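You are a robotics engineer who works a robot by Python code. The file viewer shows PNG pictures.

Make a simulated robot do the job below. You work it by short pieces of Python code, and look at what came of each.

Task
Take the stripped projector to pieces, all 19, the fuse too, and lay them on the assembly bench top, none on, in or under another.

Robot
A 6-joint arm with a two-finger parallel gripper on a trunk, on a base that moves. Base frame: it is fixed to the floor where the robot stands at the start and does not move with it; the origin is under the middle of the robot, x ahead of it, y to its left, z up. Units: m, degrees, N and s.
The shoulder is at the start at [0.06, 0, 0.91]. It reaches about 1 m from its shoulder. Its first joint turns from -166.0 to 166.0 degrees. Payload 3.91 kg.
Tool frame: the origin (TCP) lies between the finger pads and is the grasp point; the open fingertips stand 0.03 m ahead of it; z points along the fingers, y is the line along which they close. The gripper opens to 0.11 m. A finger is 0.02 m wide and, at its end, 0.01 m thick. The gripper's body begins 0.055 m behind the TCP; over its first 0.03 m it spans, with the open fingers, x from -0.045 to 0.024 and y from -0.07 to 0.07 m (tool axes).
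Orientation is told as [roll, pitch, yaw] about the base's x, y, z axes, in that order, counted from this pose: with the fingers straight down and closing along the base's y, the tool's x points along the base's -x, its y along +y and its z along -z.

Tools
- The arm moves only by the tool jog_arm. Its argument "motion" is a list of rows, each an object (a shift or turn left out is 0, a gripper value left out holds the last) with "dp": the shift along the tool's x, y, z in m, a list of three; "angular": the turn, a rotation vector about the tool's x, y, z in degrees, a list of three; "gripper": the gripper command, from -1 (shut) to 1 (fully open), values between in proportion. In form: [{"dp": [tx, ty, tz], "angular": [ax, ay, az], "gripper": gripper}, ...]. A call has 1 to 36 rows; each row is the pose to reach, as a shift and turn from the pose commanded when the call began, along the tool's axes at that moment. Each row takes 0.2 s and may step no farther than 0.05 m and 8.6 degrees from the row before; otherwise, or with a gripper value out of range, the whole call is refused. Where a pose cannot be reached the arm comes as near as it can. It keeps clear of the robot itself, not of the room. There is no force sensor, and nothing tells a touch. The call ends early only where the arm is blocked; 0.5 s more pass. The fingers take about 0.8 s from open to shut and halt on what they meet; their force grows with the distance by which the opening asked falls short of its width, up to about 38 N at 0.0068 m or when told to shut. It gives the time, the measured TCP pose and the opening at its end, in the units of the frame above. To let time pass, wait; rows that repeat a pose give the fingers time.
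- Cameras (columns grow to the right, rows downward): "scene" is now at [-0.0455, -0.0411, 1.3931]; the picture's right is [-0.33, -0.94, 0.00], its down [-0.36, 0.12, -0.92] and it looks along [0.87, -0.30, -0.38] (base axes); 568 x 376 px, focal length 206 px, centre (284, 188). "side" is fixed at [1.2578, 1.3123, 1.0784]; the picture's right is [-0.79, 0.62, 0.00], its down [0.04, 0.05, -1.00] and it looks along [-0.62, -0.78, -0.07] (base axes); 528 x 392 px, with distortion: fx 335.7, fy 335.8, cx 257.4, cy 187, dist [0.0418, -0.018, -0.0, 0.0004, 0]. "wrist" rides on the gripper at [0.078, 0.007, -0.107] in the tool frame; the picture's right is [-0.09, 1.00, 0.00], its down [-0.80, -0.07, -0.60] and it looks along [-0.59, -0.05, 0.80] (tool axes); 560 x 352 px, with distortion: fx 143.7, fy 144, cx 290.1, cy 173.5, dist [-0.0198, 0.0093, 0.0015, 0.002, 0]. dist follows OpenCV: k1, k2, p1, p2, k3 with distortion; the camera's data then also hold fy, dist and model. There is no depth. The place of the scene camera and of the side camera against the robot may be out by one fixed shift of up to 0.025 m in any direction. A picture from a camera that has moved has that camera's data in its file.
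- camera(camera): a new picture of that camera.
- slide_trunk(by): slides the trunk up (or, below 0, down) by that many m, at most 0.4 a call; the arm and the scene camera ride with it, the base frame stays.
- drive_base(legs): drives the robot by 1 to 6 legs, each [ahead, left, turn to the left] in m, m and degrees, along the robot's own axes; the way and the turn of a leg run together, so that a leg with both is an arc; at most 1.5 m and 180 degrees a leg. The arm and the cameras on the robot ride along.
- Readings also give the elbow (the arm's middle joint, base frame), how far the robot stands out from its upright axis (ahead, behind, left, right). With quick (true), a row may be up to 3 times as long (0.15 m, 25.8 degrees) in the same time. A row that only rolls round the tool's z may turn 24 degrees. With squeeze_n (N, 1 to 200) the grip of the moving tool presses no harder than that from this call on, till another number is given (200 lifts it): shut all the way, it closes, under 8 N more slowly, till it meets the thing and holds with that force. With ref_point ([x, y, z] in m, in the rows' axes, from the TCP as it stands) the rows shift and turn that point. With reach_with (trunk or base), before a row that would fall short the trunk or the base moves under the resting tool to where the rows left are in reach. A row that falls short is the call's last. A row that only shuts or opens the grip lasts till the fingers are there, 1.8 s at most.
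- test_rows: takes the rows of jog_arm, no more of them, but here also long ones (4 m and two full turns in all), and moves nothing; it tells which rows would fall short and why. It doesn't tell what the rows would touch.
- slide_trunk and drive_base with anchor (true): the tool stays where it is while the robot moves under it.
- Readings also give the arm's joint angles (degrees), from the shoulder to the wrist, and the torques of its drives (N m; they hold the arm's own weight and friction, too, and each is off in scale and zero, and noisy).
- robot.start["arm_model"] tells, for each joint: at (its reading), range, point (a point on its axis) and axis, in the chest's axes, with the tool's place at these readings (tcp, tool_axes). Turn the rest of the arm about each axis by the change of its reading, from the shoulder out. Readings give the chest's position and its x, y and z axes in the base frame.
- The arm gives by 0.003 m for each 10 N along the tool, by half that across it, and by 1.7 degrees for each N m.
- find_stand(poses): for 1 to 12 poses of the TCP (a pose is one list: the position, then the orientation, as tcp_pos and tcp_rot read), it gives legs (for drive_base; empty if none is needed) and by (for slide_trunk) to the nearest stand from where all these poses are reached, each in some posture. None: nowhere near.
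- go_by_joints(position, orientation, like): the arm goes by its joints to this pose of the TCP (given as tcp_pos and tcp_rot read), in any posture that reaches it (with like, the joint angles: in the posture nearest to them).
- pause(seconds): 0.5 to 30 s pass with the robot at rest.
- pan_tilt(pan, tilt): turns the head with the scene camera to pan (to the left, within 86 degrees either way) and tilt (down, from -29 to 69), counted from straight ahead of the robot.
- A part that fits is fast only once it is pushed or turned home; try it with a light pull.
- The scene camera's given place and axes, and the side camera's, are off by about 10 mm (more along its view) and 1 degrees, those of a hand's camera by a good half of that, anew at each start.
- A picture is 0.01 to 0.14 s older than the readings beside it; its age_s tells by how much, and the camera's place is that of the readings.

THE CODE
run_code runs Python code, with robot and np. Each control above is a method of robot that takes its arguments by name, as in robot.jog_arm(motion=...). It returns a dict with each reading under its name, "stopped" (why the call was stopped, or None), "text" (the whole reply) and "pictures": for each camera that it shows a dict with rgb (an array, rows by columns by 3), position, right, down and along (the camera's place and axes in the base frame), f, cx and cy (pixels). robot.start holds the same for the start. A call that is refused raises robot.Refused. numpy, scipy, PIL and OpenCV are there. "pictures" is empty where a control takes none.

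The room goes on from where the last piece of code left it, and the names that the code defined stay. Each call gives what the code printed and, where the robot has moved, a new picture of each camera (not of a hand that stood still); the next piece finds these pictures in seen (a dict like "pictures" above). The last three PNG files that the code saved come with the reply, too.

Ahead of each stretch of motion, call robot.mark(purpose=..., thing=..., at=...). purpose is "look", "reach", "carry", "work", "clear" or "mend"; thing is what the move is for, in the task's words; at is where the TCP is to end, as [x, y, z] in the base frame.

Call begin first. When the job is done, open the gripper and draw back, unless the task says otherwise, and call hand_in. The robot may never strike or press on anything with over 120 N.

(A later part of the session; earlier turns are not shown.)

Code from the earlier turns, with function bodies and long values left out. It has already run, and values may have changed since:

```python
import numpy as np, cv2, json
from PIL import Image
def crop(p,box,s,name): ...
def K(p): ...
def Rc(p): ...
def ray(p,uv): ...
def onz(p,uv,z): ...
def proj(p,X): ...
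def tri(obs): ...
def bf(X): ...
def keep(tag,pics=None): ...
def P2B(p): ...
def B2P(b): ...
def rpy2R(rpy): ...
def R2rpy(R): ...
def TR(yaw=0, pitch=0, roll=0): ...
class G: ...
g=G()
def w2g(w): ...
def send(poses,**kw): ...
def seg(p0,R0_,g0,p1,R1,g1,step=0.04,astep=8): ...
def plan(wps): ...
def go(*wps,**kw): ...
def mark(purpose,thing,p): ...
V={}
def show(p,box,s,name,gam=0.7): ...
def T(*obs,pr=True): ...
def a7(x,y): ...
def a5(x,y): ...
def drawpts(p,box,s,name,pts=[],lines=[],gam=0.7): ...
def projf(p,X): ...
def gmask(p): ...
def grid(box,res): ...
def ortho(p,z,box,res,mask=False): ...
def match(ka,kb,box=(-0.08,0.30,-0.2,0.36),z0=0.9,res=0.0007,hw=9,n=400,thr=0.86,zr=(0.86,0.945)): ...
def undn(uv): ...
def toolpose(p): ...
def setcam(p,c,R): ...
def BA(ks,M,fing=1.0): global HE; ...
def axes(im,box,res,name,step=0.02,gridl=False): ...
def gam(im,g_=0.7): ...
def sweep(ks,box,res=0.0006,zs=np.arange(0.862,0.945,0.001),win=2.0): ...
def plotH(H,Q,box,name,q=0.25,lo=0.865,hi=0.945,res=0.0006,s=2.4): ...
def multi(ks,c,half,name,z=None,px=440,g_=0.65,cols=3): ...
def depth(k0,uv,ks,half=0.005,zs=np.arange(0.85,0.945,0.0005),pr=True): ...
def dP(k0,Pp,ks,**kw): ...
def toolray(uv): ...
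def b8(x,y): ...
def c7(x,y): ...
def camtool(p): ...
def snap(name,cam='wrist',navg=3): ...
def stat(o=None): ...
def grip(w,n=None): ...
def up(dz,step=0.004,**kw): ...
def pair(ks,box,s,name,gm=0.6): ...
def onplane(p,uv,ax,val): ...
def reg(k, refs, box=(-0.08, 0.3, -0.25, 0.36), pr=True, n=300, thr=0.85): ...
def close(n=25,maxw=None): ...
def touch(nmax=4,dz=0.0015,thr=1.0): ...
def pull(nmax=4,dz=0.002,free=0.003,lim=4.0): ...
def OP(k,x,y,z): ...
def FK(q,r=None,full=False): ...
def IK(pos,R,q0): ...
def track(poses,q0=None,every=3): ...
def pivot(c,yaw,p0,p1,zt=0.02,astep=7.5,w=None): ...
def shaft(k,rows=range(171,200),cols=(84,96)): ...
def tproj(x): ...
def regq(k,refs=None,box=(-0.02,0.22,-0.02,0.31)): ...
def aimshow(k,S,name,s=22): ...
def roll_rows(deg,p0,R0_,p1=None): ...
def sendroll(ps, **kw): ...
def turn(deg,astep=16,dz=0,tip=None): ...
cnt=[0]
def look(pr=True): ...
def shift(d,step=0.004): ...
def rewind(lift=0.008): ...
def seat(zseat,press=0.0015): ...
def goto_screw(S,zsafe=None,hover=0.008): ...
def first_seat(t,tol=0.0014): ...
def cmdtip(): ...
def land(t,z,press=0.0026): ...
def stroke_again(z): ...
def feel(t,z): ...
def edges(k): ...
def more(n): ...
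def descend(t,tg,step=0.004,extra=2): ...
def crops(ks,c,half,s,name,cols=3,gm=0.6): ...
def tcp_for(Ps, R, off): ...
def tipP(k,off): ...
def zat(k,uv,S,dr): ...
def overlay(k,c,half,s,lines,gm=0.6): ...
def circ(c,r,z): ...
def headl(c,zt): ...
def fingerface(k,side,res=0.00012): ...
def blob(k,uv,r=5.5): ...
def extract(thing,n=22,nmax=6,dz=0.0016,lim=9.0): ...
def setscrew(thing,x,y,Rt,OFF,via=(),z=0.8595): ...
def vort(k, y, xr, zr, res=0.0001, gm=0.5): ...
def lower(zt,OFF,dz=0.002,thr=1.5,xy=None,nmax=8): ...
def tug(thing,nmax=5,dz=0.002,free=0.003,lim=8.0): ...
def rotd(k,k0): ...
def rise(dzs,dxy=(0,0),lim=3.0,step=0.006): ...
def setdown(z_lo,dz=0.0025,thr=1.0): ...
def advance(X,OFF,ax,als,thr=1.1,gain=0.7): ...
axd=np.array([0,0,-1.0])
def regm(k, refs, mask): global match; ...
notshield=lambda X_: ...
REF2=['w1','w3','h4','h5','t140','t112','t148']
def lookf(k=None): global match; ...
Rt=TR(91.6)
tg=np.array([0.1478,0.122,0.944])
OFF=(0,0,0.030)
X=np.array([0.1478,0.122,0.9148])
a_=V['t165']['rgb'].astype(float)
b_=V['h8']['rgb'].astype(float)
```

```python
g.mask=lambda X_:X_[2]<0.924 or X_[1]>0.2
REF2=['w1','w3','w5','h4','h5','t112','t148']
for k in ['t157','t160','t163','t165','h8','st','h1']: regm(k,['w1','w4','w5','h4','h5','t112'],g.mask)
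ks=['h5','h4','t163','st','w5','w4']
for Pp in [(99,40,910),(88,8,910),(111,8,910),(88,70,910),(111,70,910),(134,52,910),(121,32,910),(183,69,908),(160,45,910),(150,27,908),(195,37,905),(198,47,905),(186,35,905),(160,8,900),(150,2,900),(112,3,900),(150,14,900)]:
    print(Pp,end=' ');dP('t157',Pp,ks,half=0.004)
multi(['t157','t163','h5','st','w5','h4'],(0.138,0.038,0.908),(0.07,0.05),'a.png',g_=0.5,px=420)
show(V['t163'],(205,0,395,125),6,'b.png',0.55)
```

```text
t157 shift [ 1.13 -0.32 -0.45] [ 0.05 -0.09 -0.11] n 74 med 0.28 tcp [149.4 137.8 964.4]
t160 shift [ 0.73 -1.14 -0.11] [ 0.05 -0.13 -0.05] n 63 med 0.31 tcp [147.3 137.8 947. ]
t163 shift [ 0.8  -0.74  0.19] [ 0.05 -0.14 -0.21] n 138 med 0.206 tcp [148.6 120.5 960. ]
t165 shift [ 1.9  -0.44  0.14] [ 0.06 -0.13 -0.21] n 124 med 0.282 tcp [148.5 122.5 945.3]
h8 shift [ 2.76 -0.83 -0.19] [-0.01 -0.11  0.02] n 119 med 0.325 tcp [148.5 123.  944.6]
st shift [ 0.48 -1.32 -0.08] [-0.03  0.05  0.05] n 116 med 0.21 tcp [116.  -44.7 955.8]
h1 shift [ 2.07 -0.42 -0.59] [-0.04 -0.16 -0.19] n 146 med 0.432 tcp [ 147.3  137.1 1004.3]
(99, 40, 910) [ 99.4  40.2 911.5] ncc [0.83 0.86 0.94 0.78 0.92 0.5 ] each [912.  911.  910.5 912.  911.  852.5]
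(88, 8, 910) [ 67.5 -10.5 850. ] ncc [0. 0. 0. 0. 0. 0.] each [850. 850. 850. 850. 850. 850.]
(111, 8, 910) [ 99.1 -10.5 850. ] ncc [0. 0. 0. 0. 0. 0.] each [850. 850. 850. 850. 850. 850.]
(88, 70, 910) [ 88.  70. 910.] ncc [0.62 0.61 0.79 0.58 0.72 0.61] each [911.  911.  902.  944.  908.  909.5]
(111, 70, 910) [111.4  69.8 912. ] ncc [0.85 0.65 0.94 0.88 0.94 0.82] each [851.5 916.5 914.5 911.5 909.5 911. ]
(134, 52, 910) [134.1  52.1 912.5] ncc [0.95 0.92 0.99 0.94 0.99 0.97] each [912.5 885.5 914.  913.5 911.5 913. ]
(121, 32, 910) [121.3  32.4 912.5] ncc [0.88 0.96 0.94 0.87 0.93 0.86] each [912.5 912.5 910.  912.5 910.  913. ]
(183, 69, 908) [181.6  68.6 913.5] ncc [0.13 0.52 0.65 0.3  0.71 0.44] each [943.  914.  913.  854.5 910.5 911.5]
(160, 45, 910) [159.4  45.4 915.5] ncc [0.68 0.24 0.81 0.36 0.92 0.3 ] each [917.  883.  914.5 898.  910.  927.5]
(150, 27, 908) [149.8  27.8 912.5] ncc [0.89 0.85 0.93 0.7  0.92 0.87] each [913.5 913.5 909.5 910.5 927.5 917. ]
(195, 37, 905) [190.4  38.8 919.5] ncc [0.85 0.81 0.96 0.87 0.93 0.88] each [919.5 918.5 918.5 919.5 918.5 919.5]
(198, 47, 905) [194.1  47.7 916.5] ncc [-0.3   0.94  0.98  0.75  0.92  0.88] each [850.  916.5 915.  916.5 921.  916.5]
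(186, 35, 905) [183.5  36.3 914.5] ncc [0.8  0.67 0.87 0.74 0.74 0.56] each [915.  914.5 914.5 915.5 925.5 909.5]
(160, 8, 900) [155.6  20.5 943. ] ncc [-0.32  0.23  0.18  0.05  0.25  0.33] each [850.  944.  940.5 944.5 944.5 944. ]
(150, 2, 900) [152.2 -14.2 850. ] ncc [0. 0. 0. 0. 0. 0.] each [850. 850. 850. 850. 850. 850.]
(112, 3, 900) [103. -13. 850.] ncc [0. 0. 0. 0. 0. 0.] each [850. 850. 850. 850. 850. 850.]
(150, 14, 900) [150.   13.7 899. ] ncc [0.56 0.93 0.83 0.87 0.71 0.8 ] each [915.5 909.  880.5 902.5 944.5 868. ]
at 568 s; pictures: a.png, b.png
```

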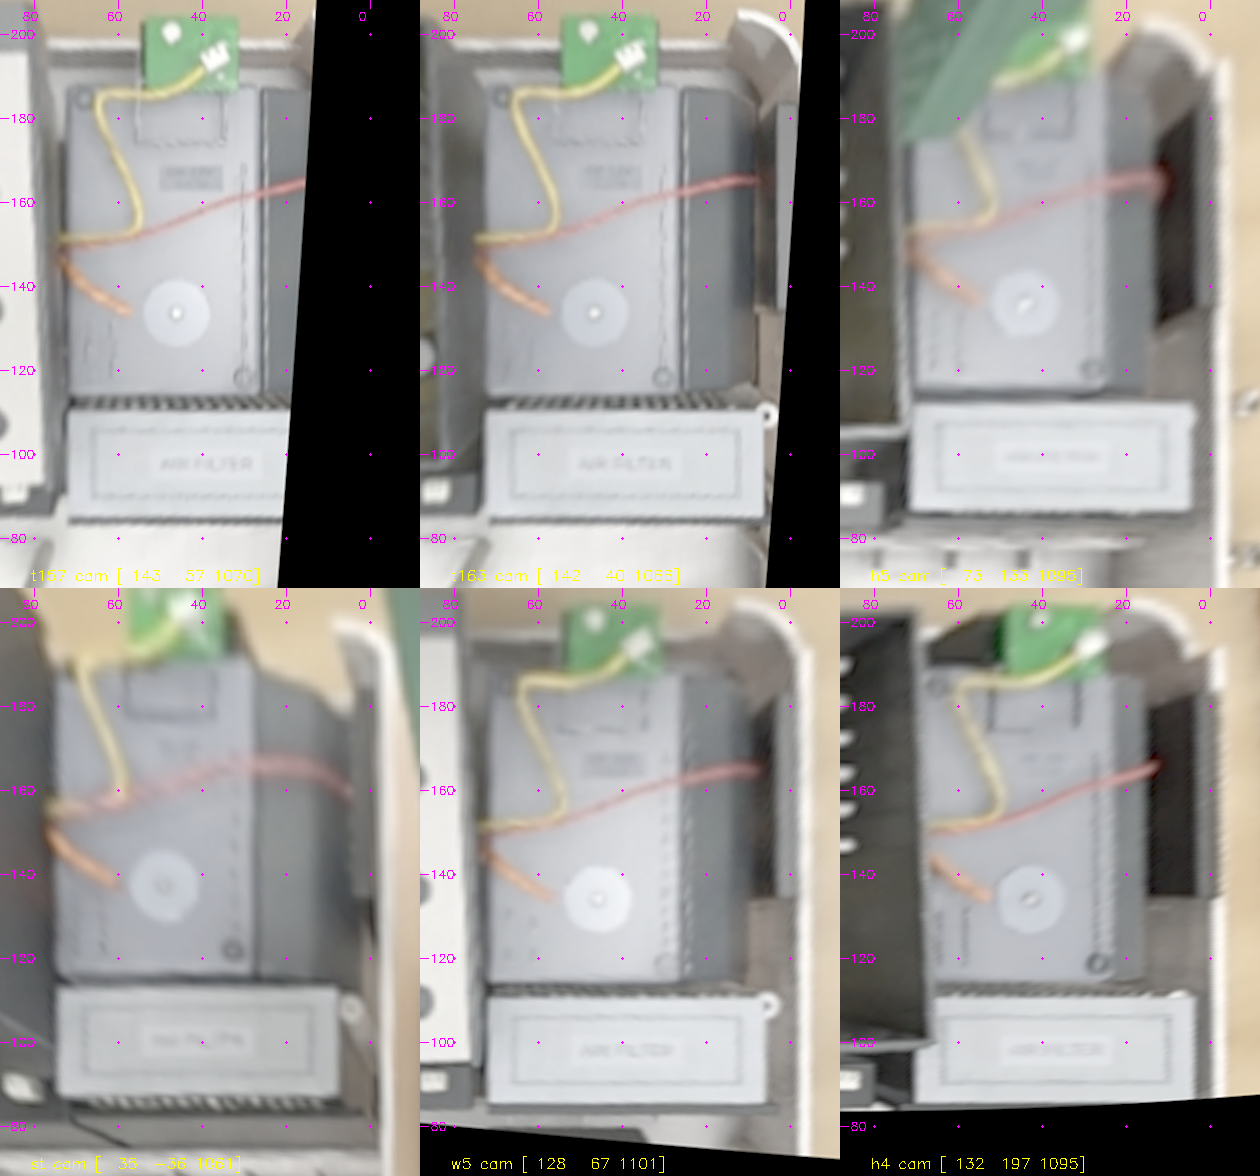

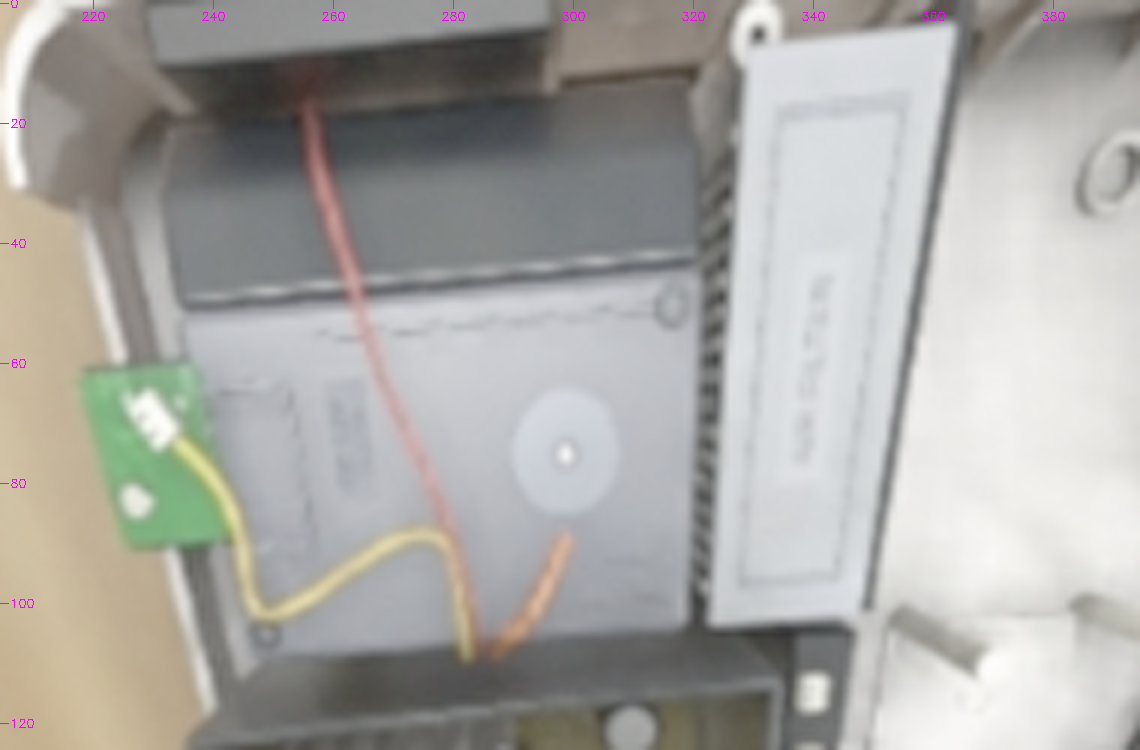

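```python
Rt=TR(90,-40);OFF=(0.010,0,0.0295);X=np.array([0.0989,0.0057,0.9018])
tg=tcp_for(X,Rt,OFF);print(tg,IK(P2B(tg),Rt,g.r['joint angles']))
mark('clear','power supply board',B2P(g.pos)+[0,0,0.04])
b0=B2P(g.pos);go({'p':b0+[0,0,0.035],'step':0.018})
mark('reach','air filter',tg)
go({'p':[0.125,0.06,0.99],'R':TR(91,-15),'w':0.06},{'p':tg+[0.001,0.002,0.04],'R':Rt,'w':0.033},{'p':tg+[0.001,0.002,0.02],'step':0.011})
g.mask=lambda X_:X_[2]<0.924 or X_[1]>0.2
REF2=['st','t163','h5','w5','w4','t157']
t=lookf();print(tipP(g.k,OFF)*1000)
show(V[g.k],(200,100,380,215),6,'a.png',0.55)
```

```text
[ 0.0989 -0.0056  0.9308] (array([   4.5981,   39.8495,    0.    ,   89.4757,   48.5958,   58.7267, -115.4502]), np.float64(3.3306690738754696e-13))
t 569.3 P [146.7 123.6 981.5] err [-0.5 -0.7  1. ] rot [0.1, -0.2, 58.1] w 0.1083 tq [-0.25, -22.76, -0.09, -6.83, -0.75, -0.1, -0.33] j [-24.4, 42.0, 0.0, 72.9, 0.3, 65.1, -59.0] cz 1.0301
t 572.0 P [ 99.4  -5.  948.7] err [-0.5 -1.4 -2.1] rot [0.2, -39.8, 56.4] w 0.033 tq [-0.95, -19.4, -0.22, -5.56, 0.28, 0.17, -0.28] j [4.1, 37.8, 0.0, 89.0, 47.4, 60.3, -112.9] cz 1.0301
   t166 tcp [100.3  -4.5 948.4] cmd [ 99.9  -3.6 950.8]
[100.2484   6.6811 919.3273]
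at 572 s; pictures: scene, wrist, side, a.png
```

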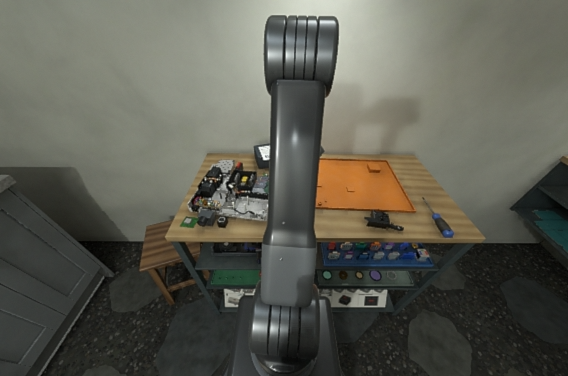

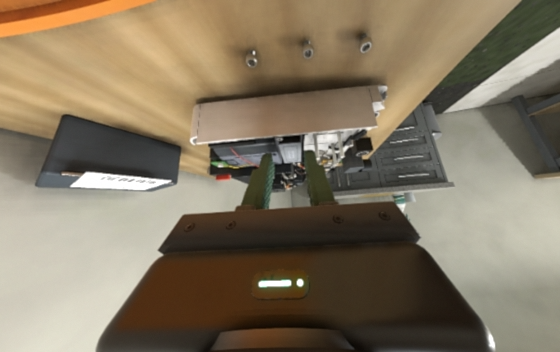

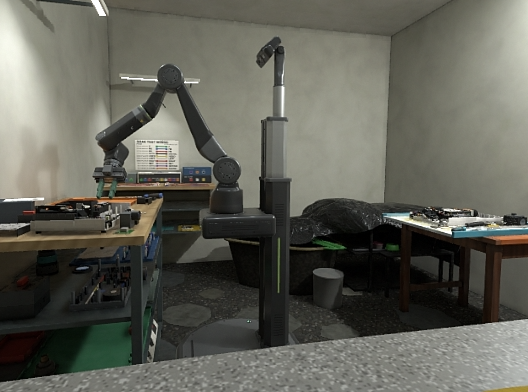

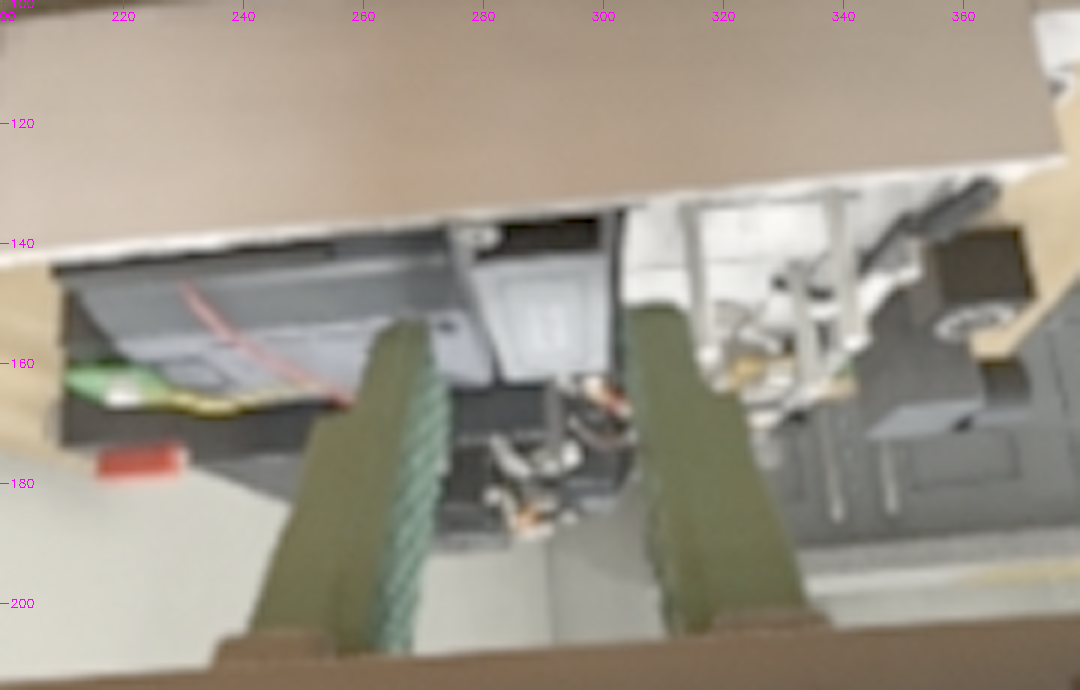

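```python
multi(['t166','st','t163','h5','w5','h4'],(0.099,0.015,0.902),(0.026,0.022),'a.png',g_=0.6,px=400)
multi(['t166','st','t163','h5','w5','h4'],(0.099,0.015,0.9115),(0.026,0.022),'b.png',g_=0.6,px=400)
crops(['u1','u3','t115','t112','st','ss'],(0.088,0.035,0.905),40,5,'c.png',gm=0.55)
```

```text
at 572 s; pictures: a.png, b.png, c.png
```

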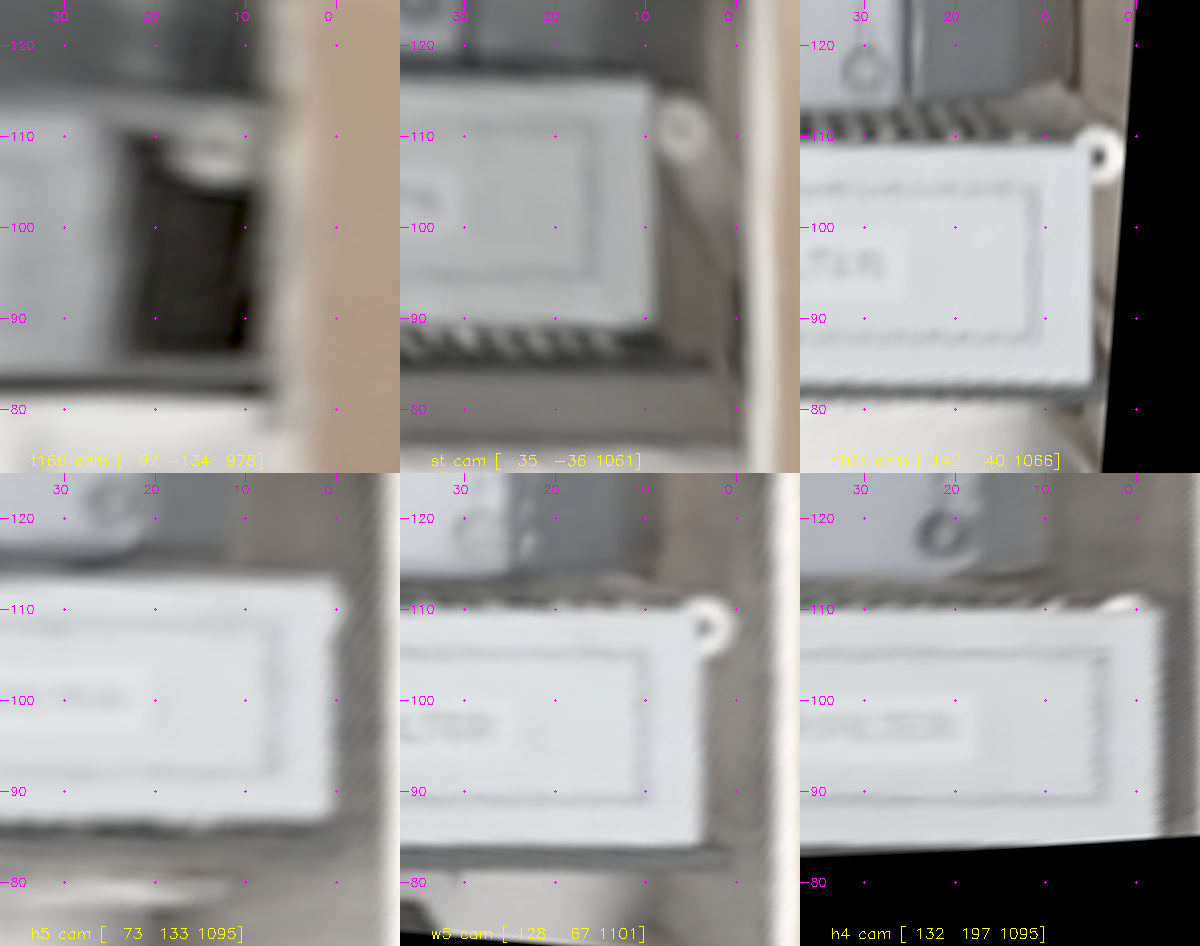

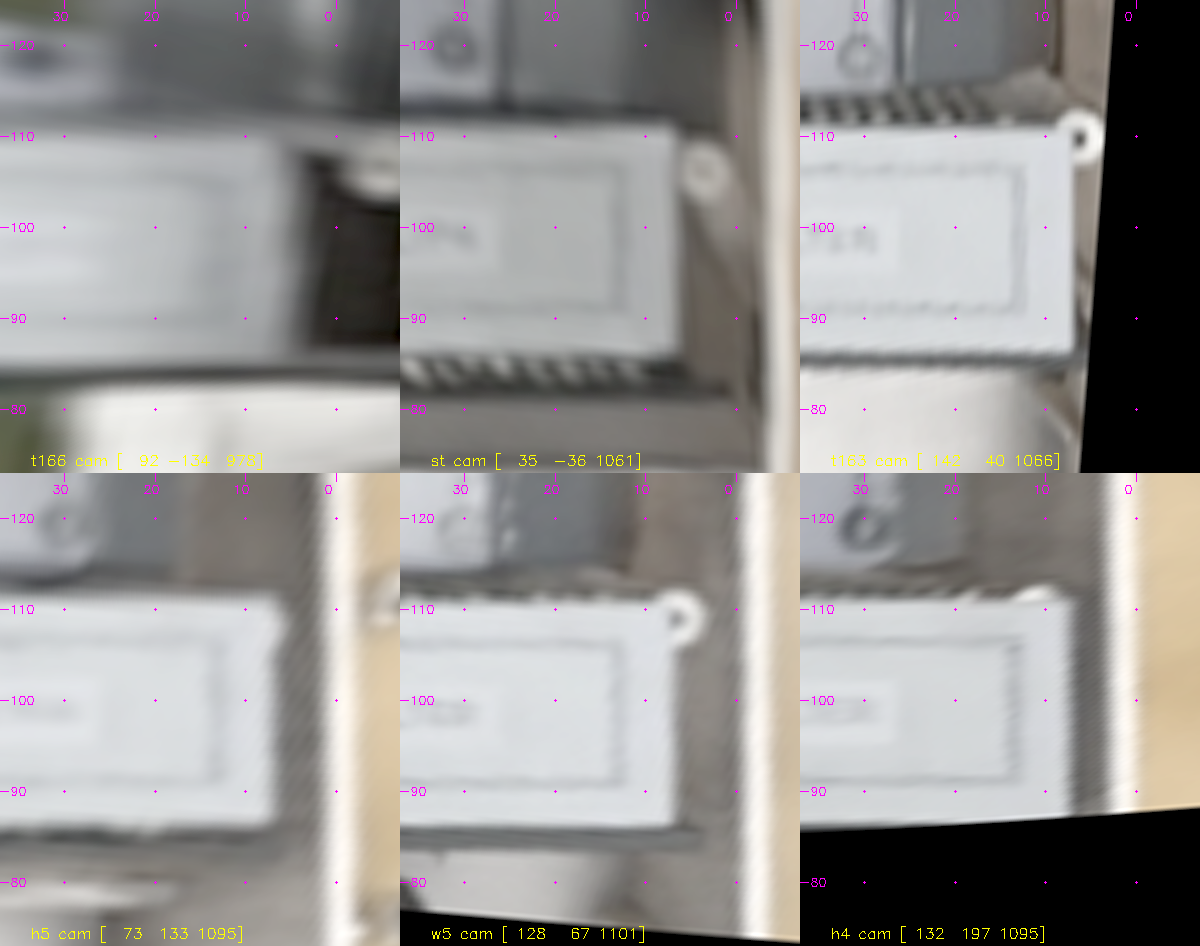

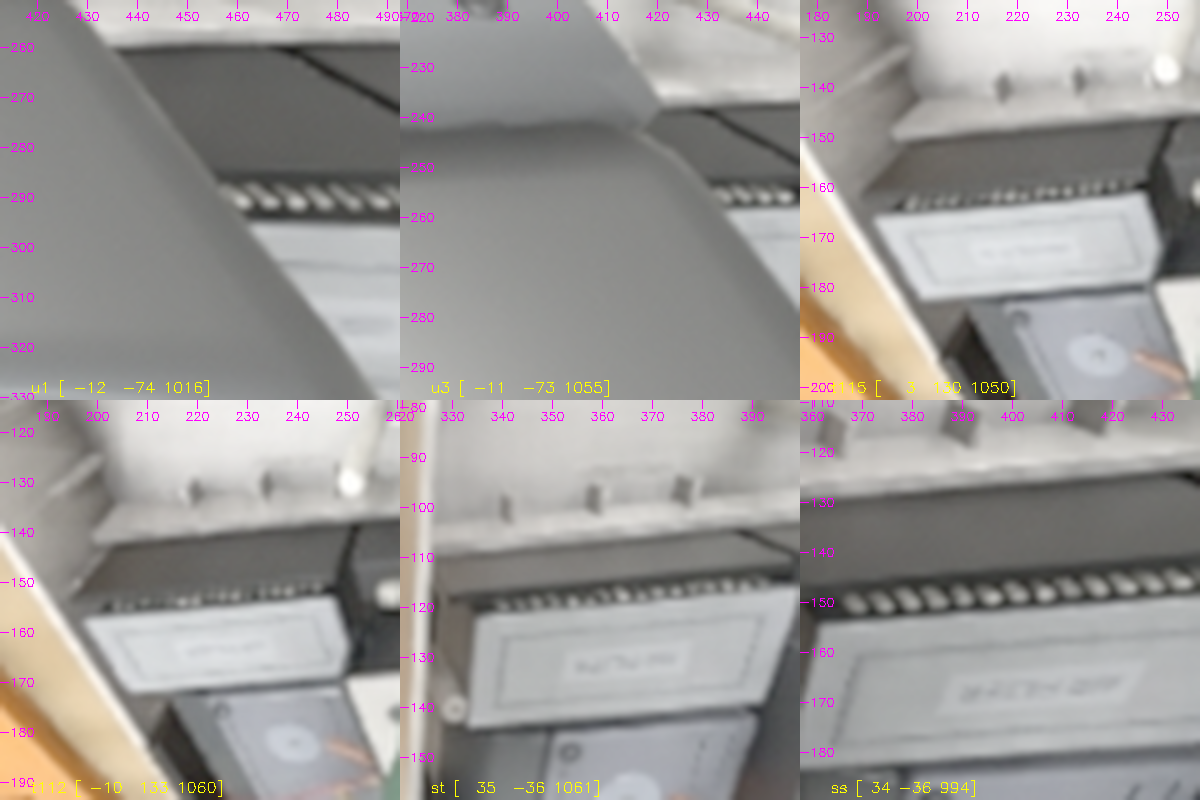

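```python
tp=tipP(g.k,OFF);err=tp-B2P(g.pos+g.R@np.array(OFF));print(err*1000)
Rt=TR(90,-25);X=np.array([0.0989,0.0063,0.9045])
go({'p':tcp_for(X+[0,0,0.011]-err*[1,1,0.5],Rt,OFF),'R':Rt,'astep':6})
t=lookf();print(tipP(g.k,OFF)*1000)
ok=advance(X,OFF,axd,[-0.005,-0.002,0.0])
show(V[g.k],(240,110,340,200),9,'a.png',0.55)
```

```text
[ 0.3484 -1.0189 -2.4727]
t 573.2 P [ 97.2   3.3 948. ] err [-1.4 -0.6  0.3] rot [-0.3, -24.8, 56.4] w 0.033 tq [-1.0, -19.24, -0.21, -5.62, -0.19, 0.06, -0.23] j [-3.9, 35.0, 0.0, 90.5, 30.9, 52.9, -96.2] cz 1.0301
   t167 tcp [ 98.6   3.3 947. ] cmd [ 98.6   3.9 947.7]
[ 98.8335   6.571  916.0671]
t 573.9 P [ 96.1   3.1 939.1] err [-2.5 -0.7 -2. ] rot [-0.2, -24.9, 56.3] w 0.033 tq [-0.51, -19.02, 0.0, -5.34, -0.1, -0.05, -0.26] j [-3.9, 35.7, 0.0, 90.8, 31.4, 51.9, -96.9] cz 1.0301
   t168 tcp [ 97.9   3.2 939.5] cmd [ 98.6   3.7 941.1]
   lat [-0.9  0.2  0. ] along -4.1
t 574.6 P [ 97.8   3.  938. ] err [-1.4 -0.6 -1.1] rot [-0.2, -24.9, 56.5] w 0.033 tq [-0.55, -19.18, -0.23, -5.79, -0.18, 0.06, -0.25] j [-3.9, 36.0, 0.0, 90.7, 31.5, 51.8, -97.0] cz 1.0301
   t169 tcp [ 99.1   4.4 937.5] cmd [ 99.2   3.6 939.1]
   lat [0.3 1.4 0. ] along -2.0
t 575.1 P [ 95.6   3.1 936.7] err [-3.4  0.5 -0.4] rot [-0.3, -24.9, 56.5] w 0.033 tq [-0.72, -18.43, 0.0, -5.35, -0.07, -0.03, -0.33] j [-3.8, 36.1, 0.0, 90.9, 31.6, 51.5, -97.4] cz 1.0301
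   t170 tcp [ 97.5   2.  936.1] cmd [ 99.    2.6 937.1]
   lat [-1.2 -1.   0. ] along -0.6
at 575 s; pictures: scene, wrist, side, a.png
```

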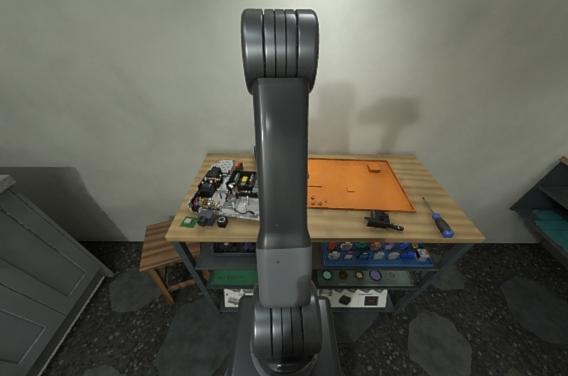

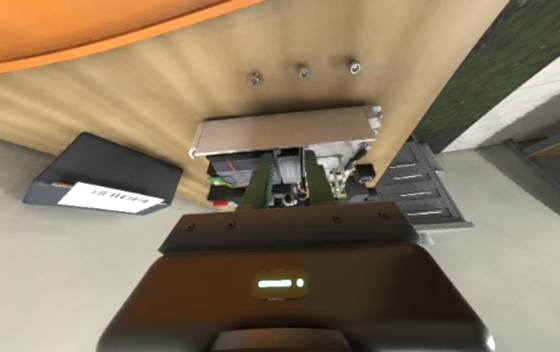

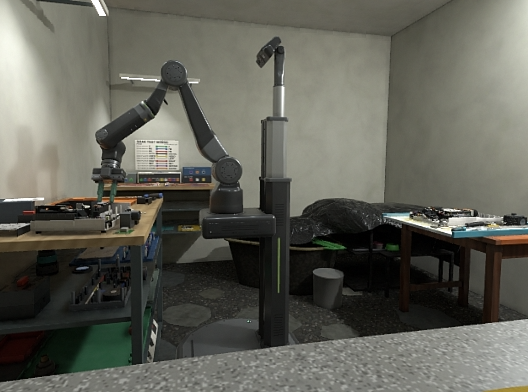

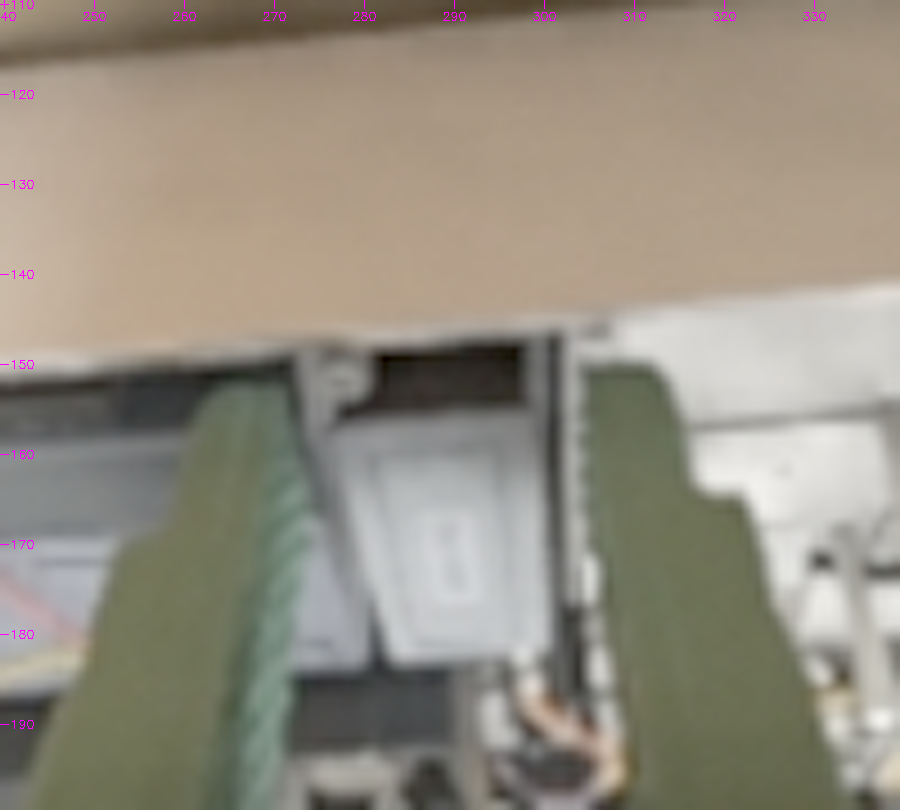

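```python
go({'p':B2P(g.pos)+[0.0008,0.0003,0],'w':0.028},squeeze_n=32)
close(32,0.031)
snap('i1')
if 0.02<g.r['grip_width']<0.0275: print(tug('air filter',nmax=5,lim=5.5))
snap('i2')
pair(['i1','i2'],(250,120,330,200),8,'a.png',0.55)
```

```text
t 576.1 P [ 94.8   1.5 937.8] err [-5.  -1.4  0.7] rot [0.3, -24.9, 56.2] w 0.0292 tq [0.04, -19.47, -0.03, -8.08, -0.3, -1.09, -0.3] j [-3.7, 36.2, 0.0, 90.7, 31.4, 52.2, -97.1] cz 1.03
t 576.9 P [ 94.3   2.1 936.5] err [-5.5 -0.7 -0.6] rot [0.2, -24.9, 56.3] w 0.0291 tq [-0.09, -19.4, 0.15, -7.85, -0.29, -1.07, -0.33] j [-3.7, 36.3, 0.0, 90.8, 31.6, 52.0, -97.3] cz 1.03
at 577 s; pictures: scene, wrist, side, a.png
```

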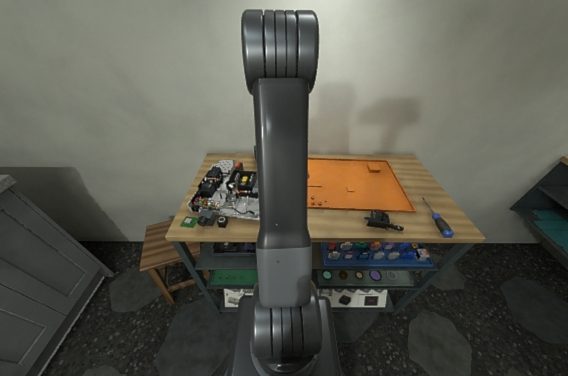

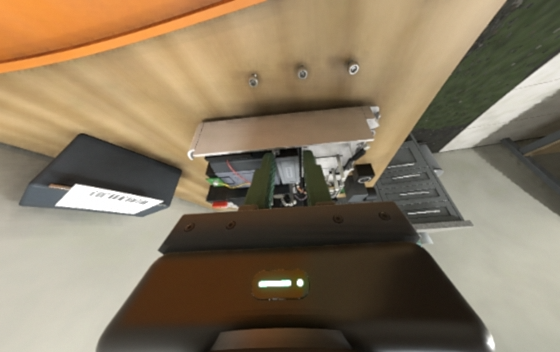

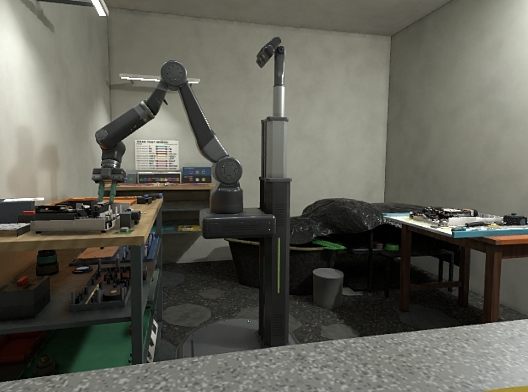

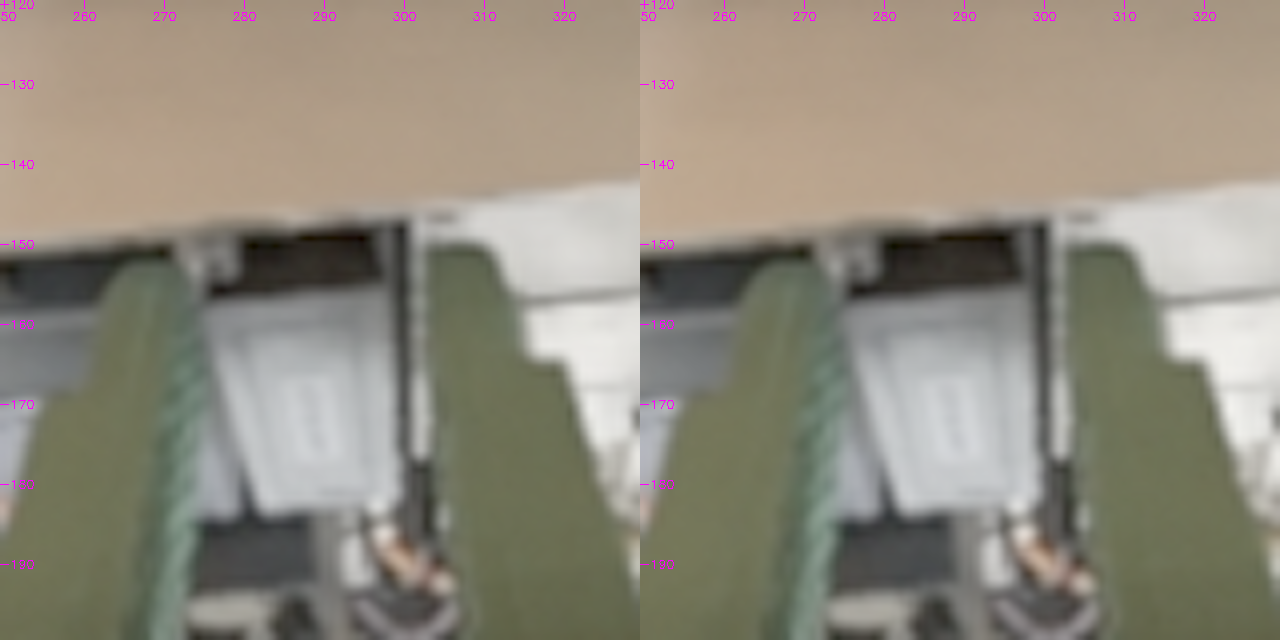

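```python
mark('mend','air filter',tcp_for((0.0995,0.0068,0.9065),TR(90,-20),OFF))
grip(0.034,200)
t=lookf();tp=tipP(g.k,OFF);err=tp-B2P(g.pos+g.R@np.array(OFF));print(tp*1000,err*1000)
Rt=TR(90,-20);X=np.array([0.0996,0.0068,0.9045])
p1=tcp_for(X+[0,0,0.0048]-np.array([-0.0005,-0.0003,-0.001]),Rt,OFF)
go({'p':B2P(g.pos)+[0,0,0.003]},{'p':p1,'R':Rt})
grip(0.029)
t=lookf();print(tipP(g.k,OFF)*1000)
ok=advance(X,OFF,axd,[-0.003,-0.0015,0.0],thr=0.8)
show(V[g.k],(250,120,330,200),9,'a.png',0.55)
```

```text
t 577.7 P [ 96.6   2.8 937.2] err [-3.2 -0.1  0.1] rot [0.0, -25.0, 56.3] w 0.0339 tq [-0.72, -19.72, -0.2, -5.58, -0.08, -0.05, -0.31] j [-3.7, 36.3, 0.0, 90.6, 31.6, 52.0, -97.4] cz 1.0291
   t171 tcp [ 98.5   2.6 936. ] cmd [ 99.8   2.9 937.1]
[ 98.5364   5.9843 905.01  ] [-1.2469 -0.2921 -1.0793]
t 578.6 P [ 97.5   4.1 939.9] err [-2.6 -2.3 -1.5] rot [-0.2, -20.2, 56.6] w 0.0339 tq [-0.65, -18.96, -0.1, -5.28, -0.21, -0.11, -0.24] j [-6.4, 35.5, 0.0, 90.7, 25.4, 51.0, -90.9] cz 1.0291
t 579.1 P [ 99.1   5.4 940.8] err [-1.  -1.  -0.6] rot [-0.1, -20.2, 56.6] w 0.0291 tq [-0.91, -19.01, -0.17, -5.89, -0.4, 0.04, -0.24] j [-6.4, 35.6, 0.0, 90.7, 25.4, 51.0, -90.8] cz 1.0291
   t172 tcp [ 99.3   4.9 939.5] cmd [100.1   6.4 941.4]
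[ 99.4187   5.6344 908.3866]
t 579.6 P [ 99.6   6.3 940.2] err [-0.6 -1.  -0.4] rot [-0.1, -20.2, 56.6] w 0.0291 tq [-0.62, -18.77, 0.07, -5.98, -0.23, -0.02, -0.27] j [-6.5, 35.8, 0.0, 90.5, 25.3, 51.0, -90.8] cz 1.0291
   t173 tcp [100.2   6.8 938.6] cmd [100.2   7.2 940.6]
   lat [0.7 0.8 0. ] along -3.0
t 580.0 P [ 99.2   7.  938.3] err [-0.5  0.3 -0.8] rot [-0.1, -20.2, 56.5] w 0.0291 tq [-0.83, -19.15, 0.05, -5.75, -0.25, -0.07, -0.26] j [-6.5, 35.9, 0.0, 90.5, 25.4, 50.9, -90.8] cz 1.0291
   t174 tcp [100.6   6.8 937.6] cmd [ 99.8   6.7 939.1]
   lat [1.2 0.8 0. ] along -2.0
t 580.5 P [ 98.5   4.8 936.9] err [-0.4 -1.3 -0.2] rot [-0.2, -20.2, 56.5] w 0.0286 tq [-1.42, -16.97, -0.1, -3.53, -0.22, 0.25, -0.22] j [-6.4, 35.9, 0.0, 90.7, 25.5, 50.7, -91.0] cz 1.0293
   t175 tcp [ 99.9   5.5 937.2] cmd [ 98.9   6.1 937.1]
   lat [ 0.4 -0.5  0. ] along -1.5
   contact
at 581 s; pictures: scene, wrist, side, a.png
```

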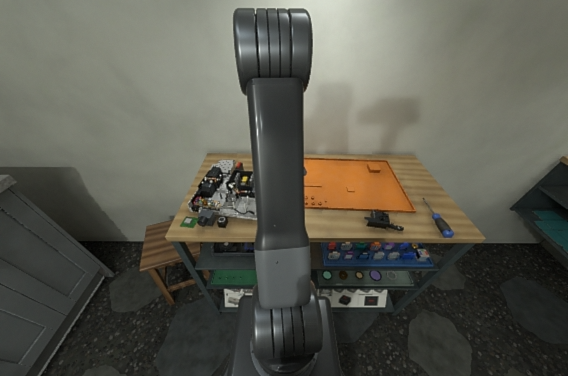

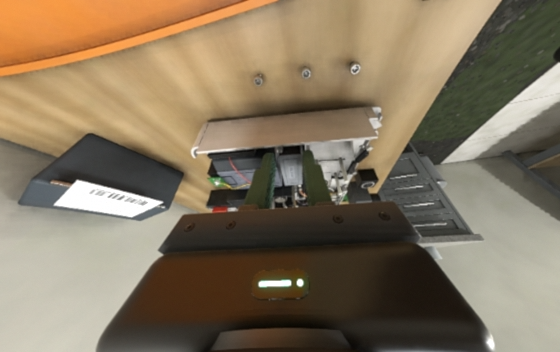

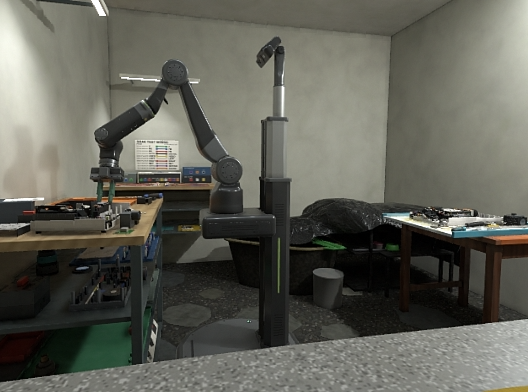

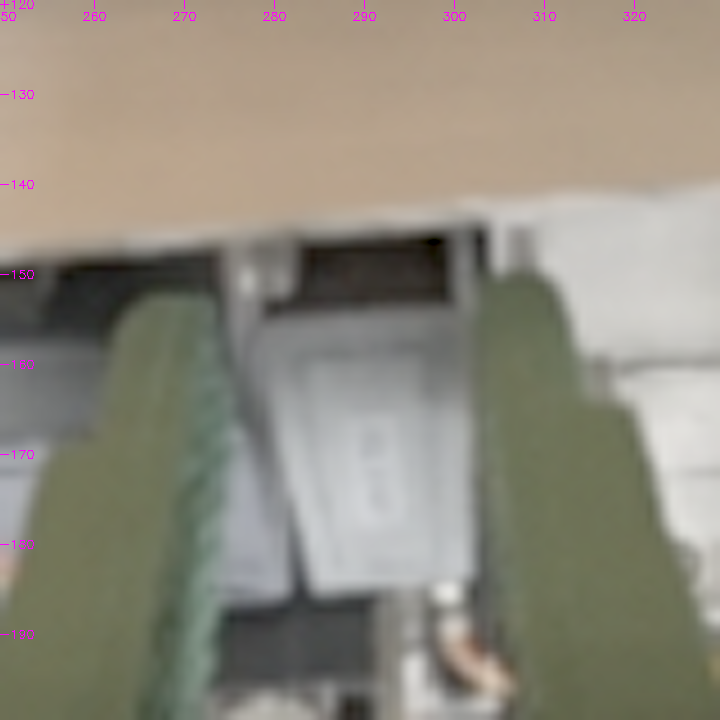

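```python
shift([0.0003,0.0004,0.0014])
close(34,0.0275)
snap('i1')
if 0.02<g.r['grip_width']<0.0275: print(tug('air filter',nmax=5,lim=5.5))
snap('i2')
pair(['i1','i2'],(250,120,330,200),8,'a.png',0.55)
```

```text
t 581.0 P [ 96.9   5.6 937.4] err [-2.3 -1.  -1.1] rot [-0.1, -20.2, 56.5] w 0.0292 tq [-1.28, -19.05, -0.34, -5.52, -0.35, -0.07, -0.24] j [-6.4, 35.8, 0.0, 90.8, 25.5, 50.8, -90.9] cz 1.029
t 581.8 P [ 97.1   5.9 937.6] err [-2.2 -0.6 -0.9] rot [0.3, -20.0, 56.4] w 0.0234 tq [-0.83, -20.05, 0.0, -7.16, -0.28, -0.54, -0.23] j [-6.5, 35.9, 0.0, 90.5, 25.3, 51.3, -90.8] cz 1.0291
t 582.4 P [ 98.9   6.  939.2] err [-0.4 -0.5 -1.3] rot [0.3, -20.1, 56.4] w 0.0234 tq [0.22, -18.73, -0.25, -6.36, -0.44, -0.26, -0.24] j [-6.3, 35.8, 0.0, 90.3, 25.2, 51.7, -90.7] cz 1.0291
t 582.9 P [ 98.7   5.  942.2] err [-0.5 -1.5 -0.3] rot [0.2, -20.0, 56.4] w 0.0234 tq [-1.12, -19.33, -0.24, -5.63, -0.3, 0.04, -0.24] j [-6.4, 35.5, 0.0, 90.3, 25.1, 51.8, -90.5] cz 1.0291
True
at 583 s; pictures: scene, wrist, side, a.png
```

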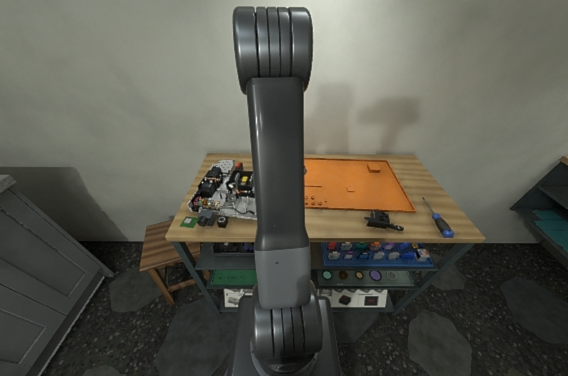

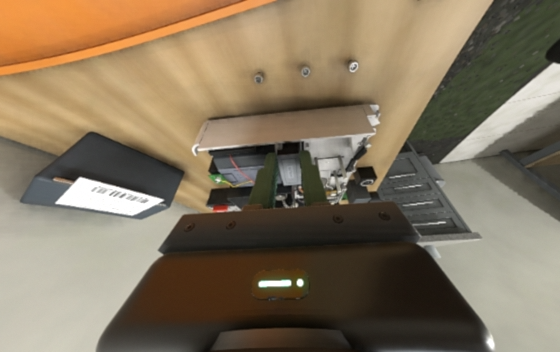

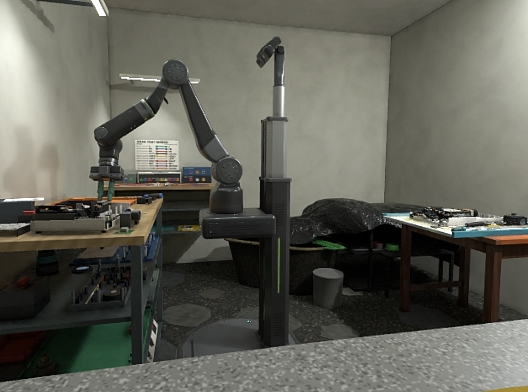

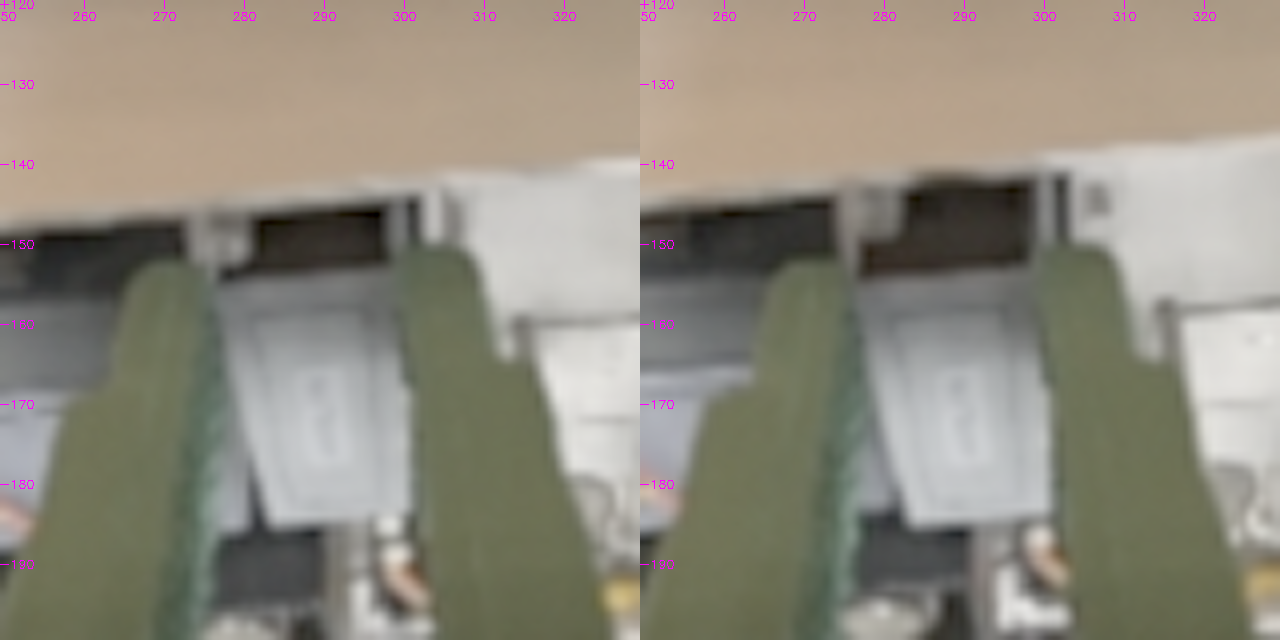

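```python
mark('carry','air filter',tcp_for((-0.042,0.03,0.895),Rt,OFF))
ok=rise([0.010,0.016,0.02,0.02],step=0.008);print(ok)
snap('i3');q=snap('q2','side',6);show(q,(70,160,150,235),10,'b.png')
show(V['i3'],(250,110,330,200),8,'a.png',0.55)
```

```text
t 583.6 P [ 98.2   5.3 950.5] err [-1.1 -1.2 -2. ] rot [0.2, -20.1, 56.3] w 0.0234 tq [-0.81, -18.3, -0.1, -6.34, -0.34, 0.05, -0.26] j [-6.5, 34.6, 0.0, 90.2, 24.8, 52.8, -89.8] cz 1.0291
t 584.5 P [ 97.1   5.2 967.6] err [-2.1 -1.3 -0.9] rot [0.3, -20.0, 56.3] w 0.0234 tq [-1.2, -18.48, -0.32, -6.54, -0.41, 0.05, -0.23] j [-6.5, 32.8, 0.0, 89.6, 24.1, 54.9, -88.6] cz 1.0291
t 585.4 P [ 98.    6.1 988.2] err [-1.2 -0.5 -0.3] rot [0.2, -20.0, 56.3] w 0.0234 tq [-0.49, -17.59, -0.24, -6.66, -0.31, 0.06, -0.24] j [-6.6, 31.1, 0.0, 88.4, 23.2, 57.6, -87.1] cz 1.0291
t 586.5 P [  97.2    5.5 1007.2] err [-2.  -1.  -1.3] rot [0.3, -20.0, 56.3] w 0.0234 tq [-0.49, -17.27, -0.29, -7.03, -0.28, -0.06, -0.28] j [-6.6, 29.2, 0.0, 87.5, 22.6, 60.2, -85.8] cz 1.0291
True
at 586 s; pictures: scene, wrist, side, b.png, a.png
```

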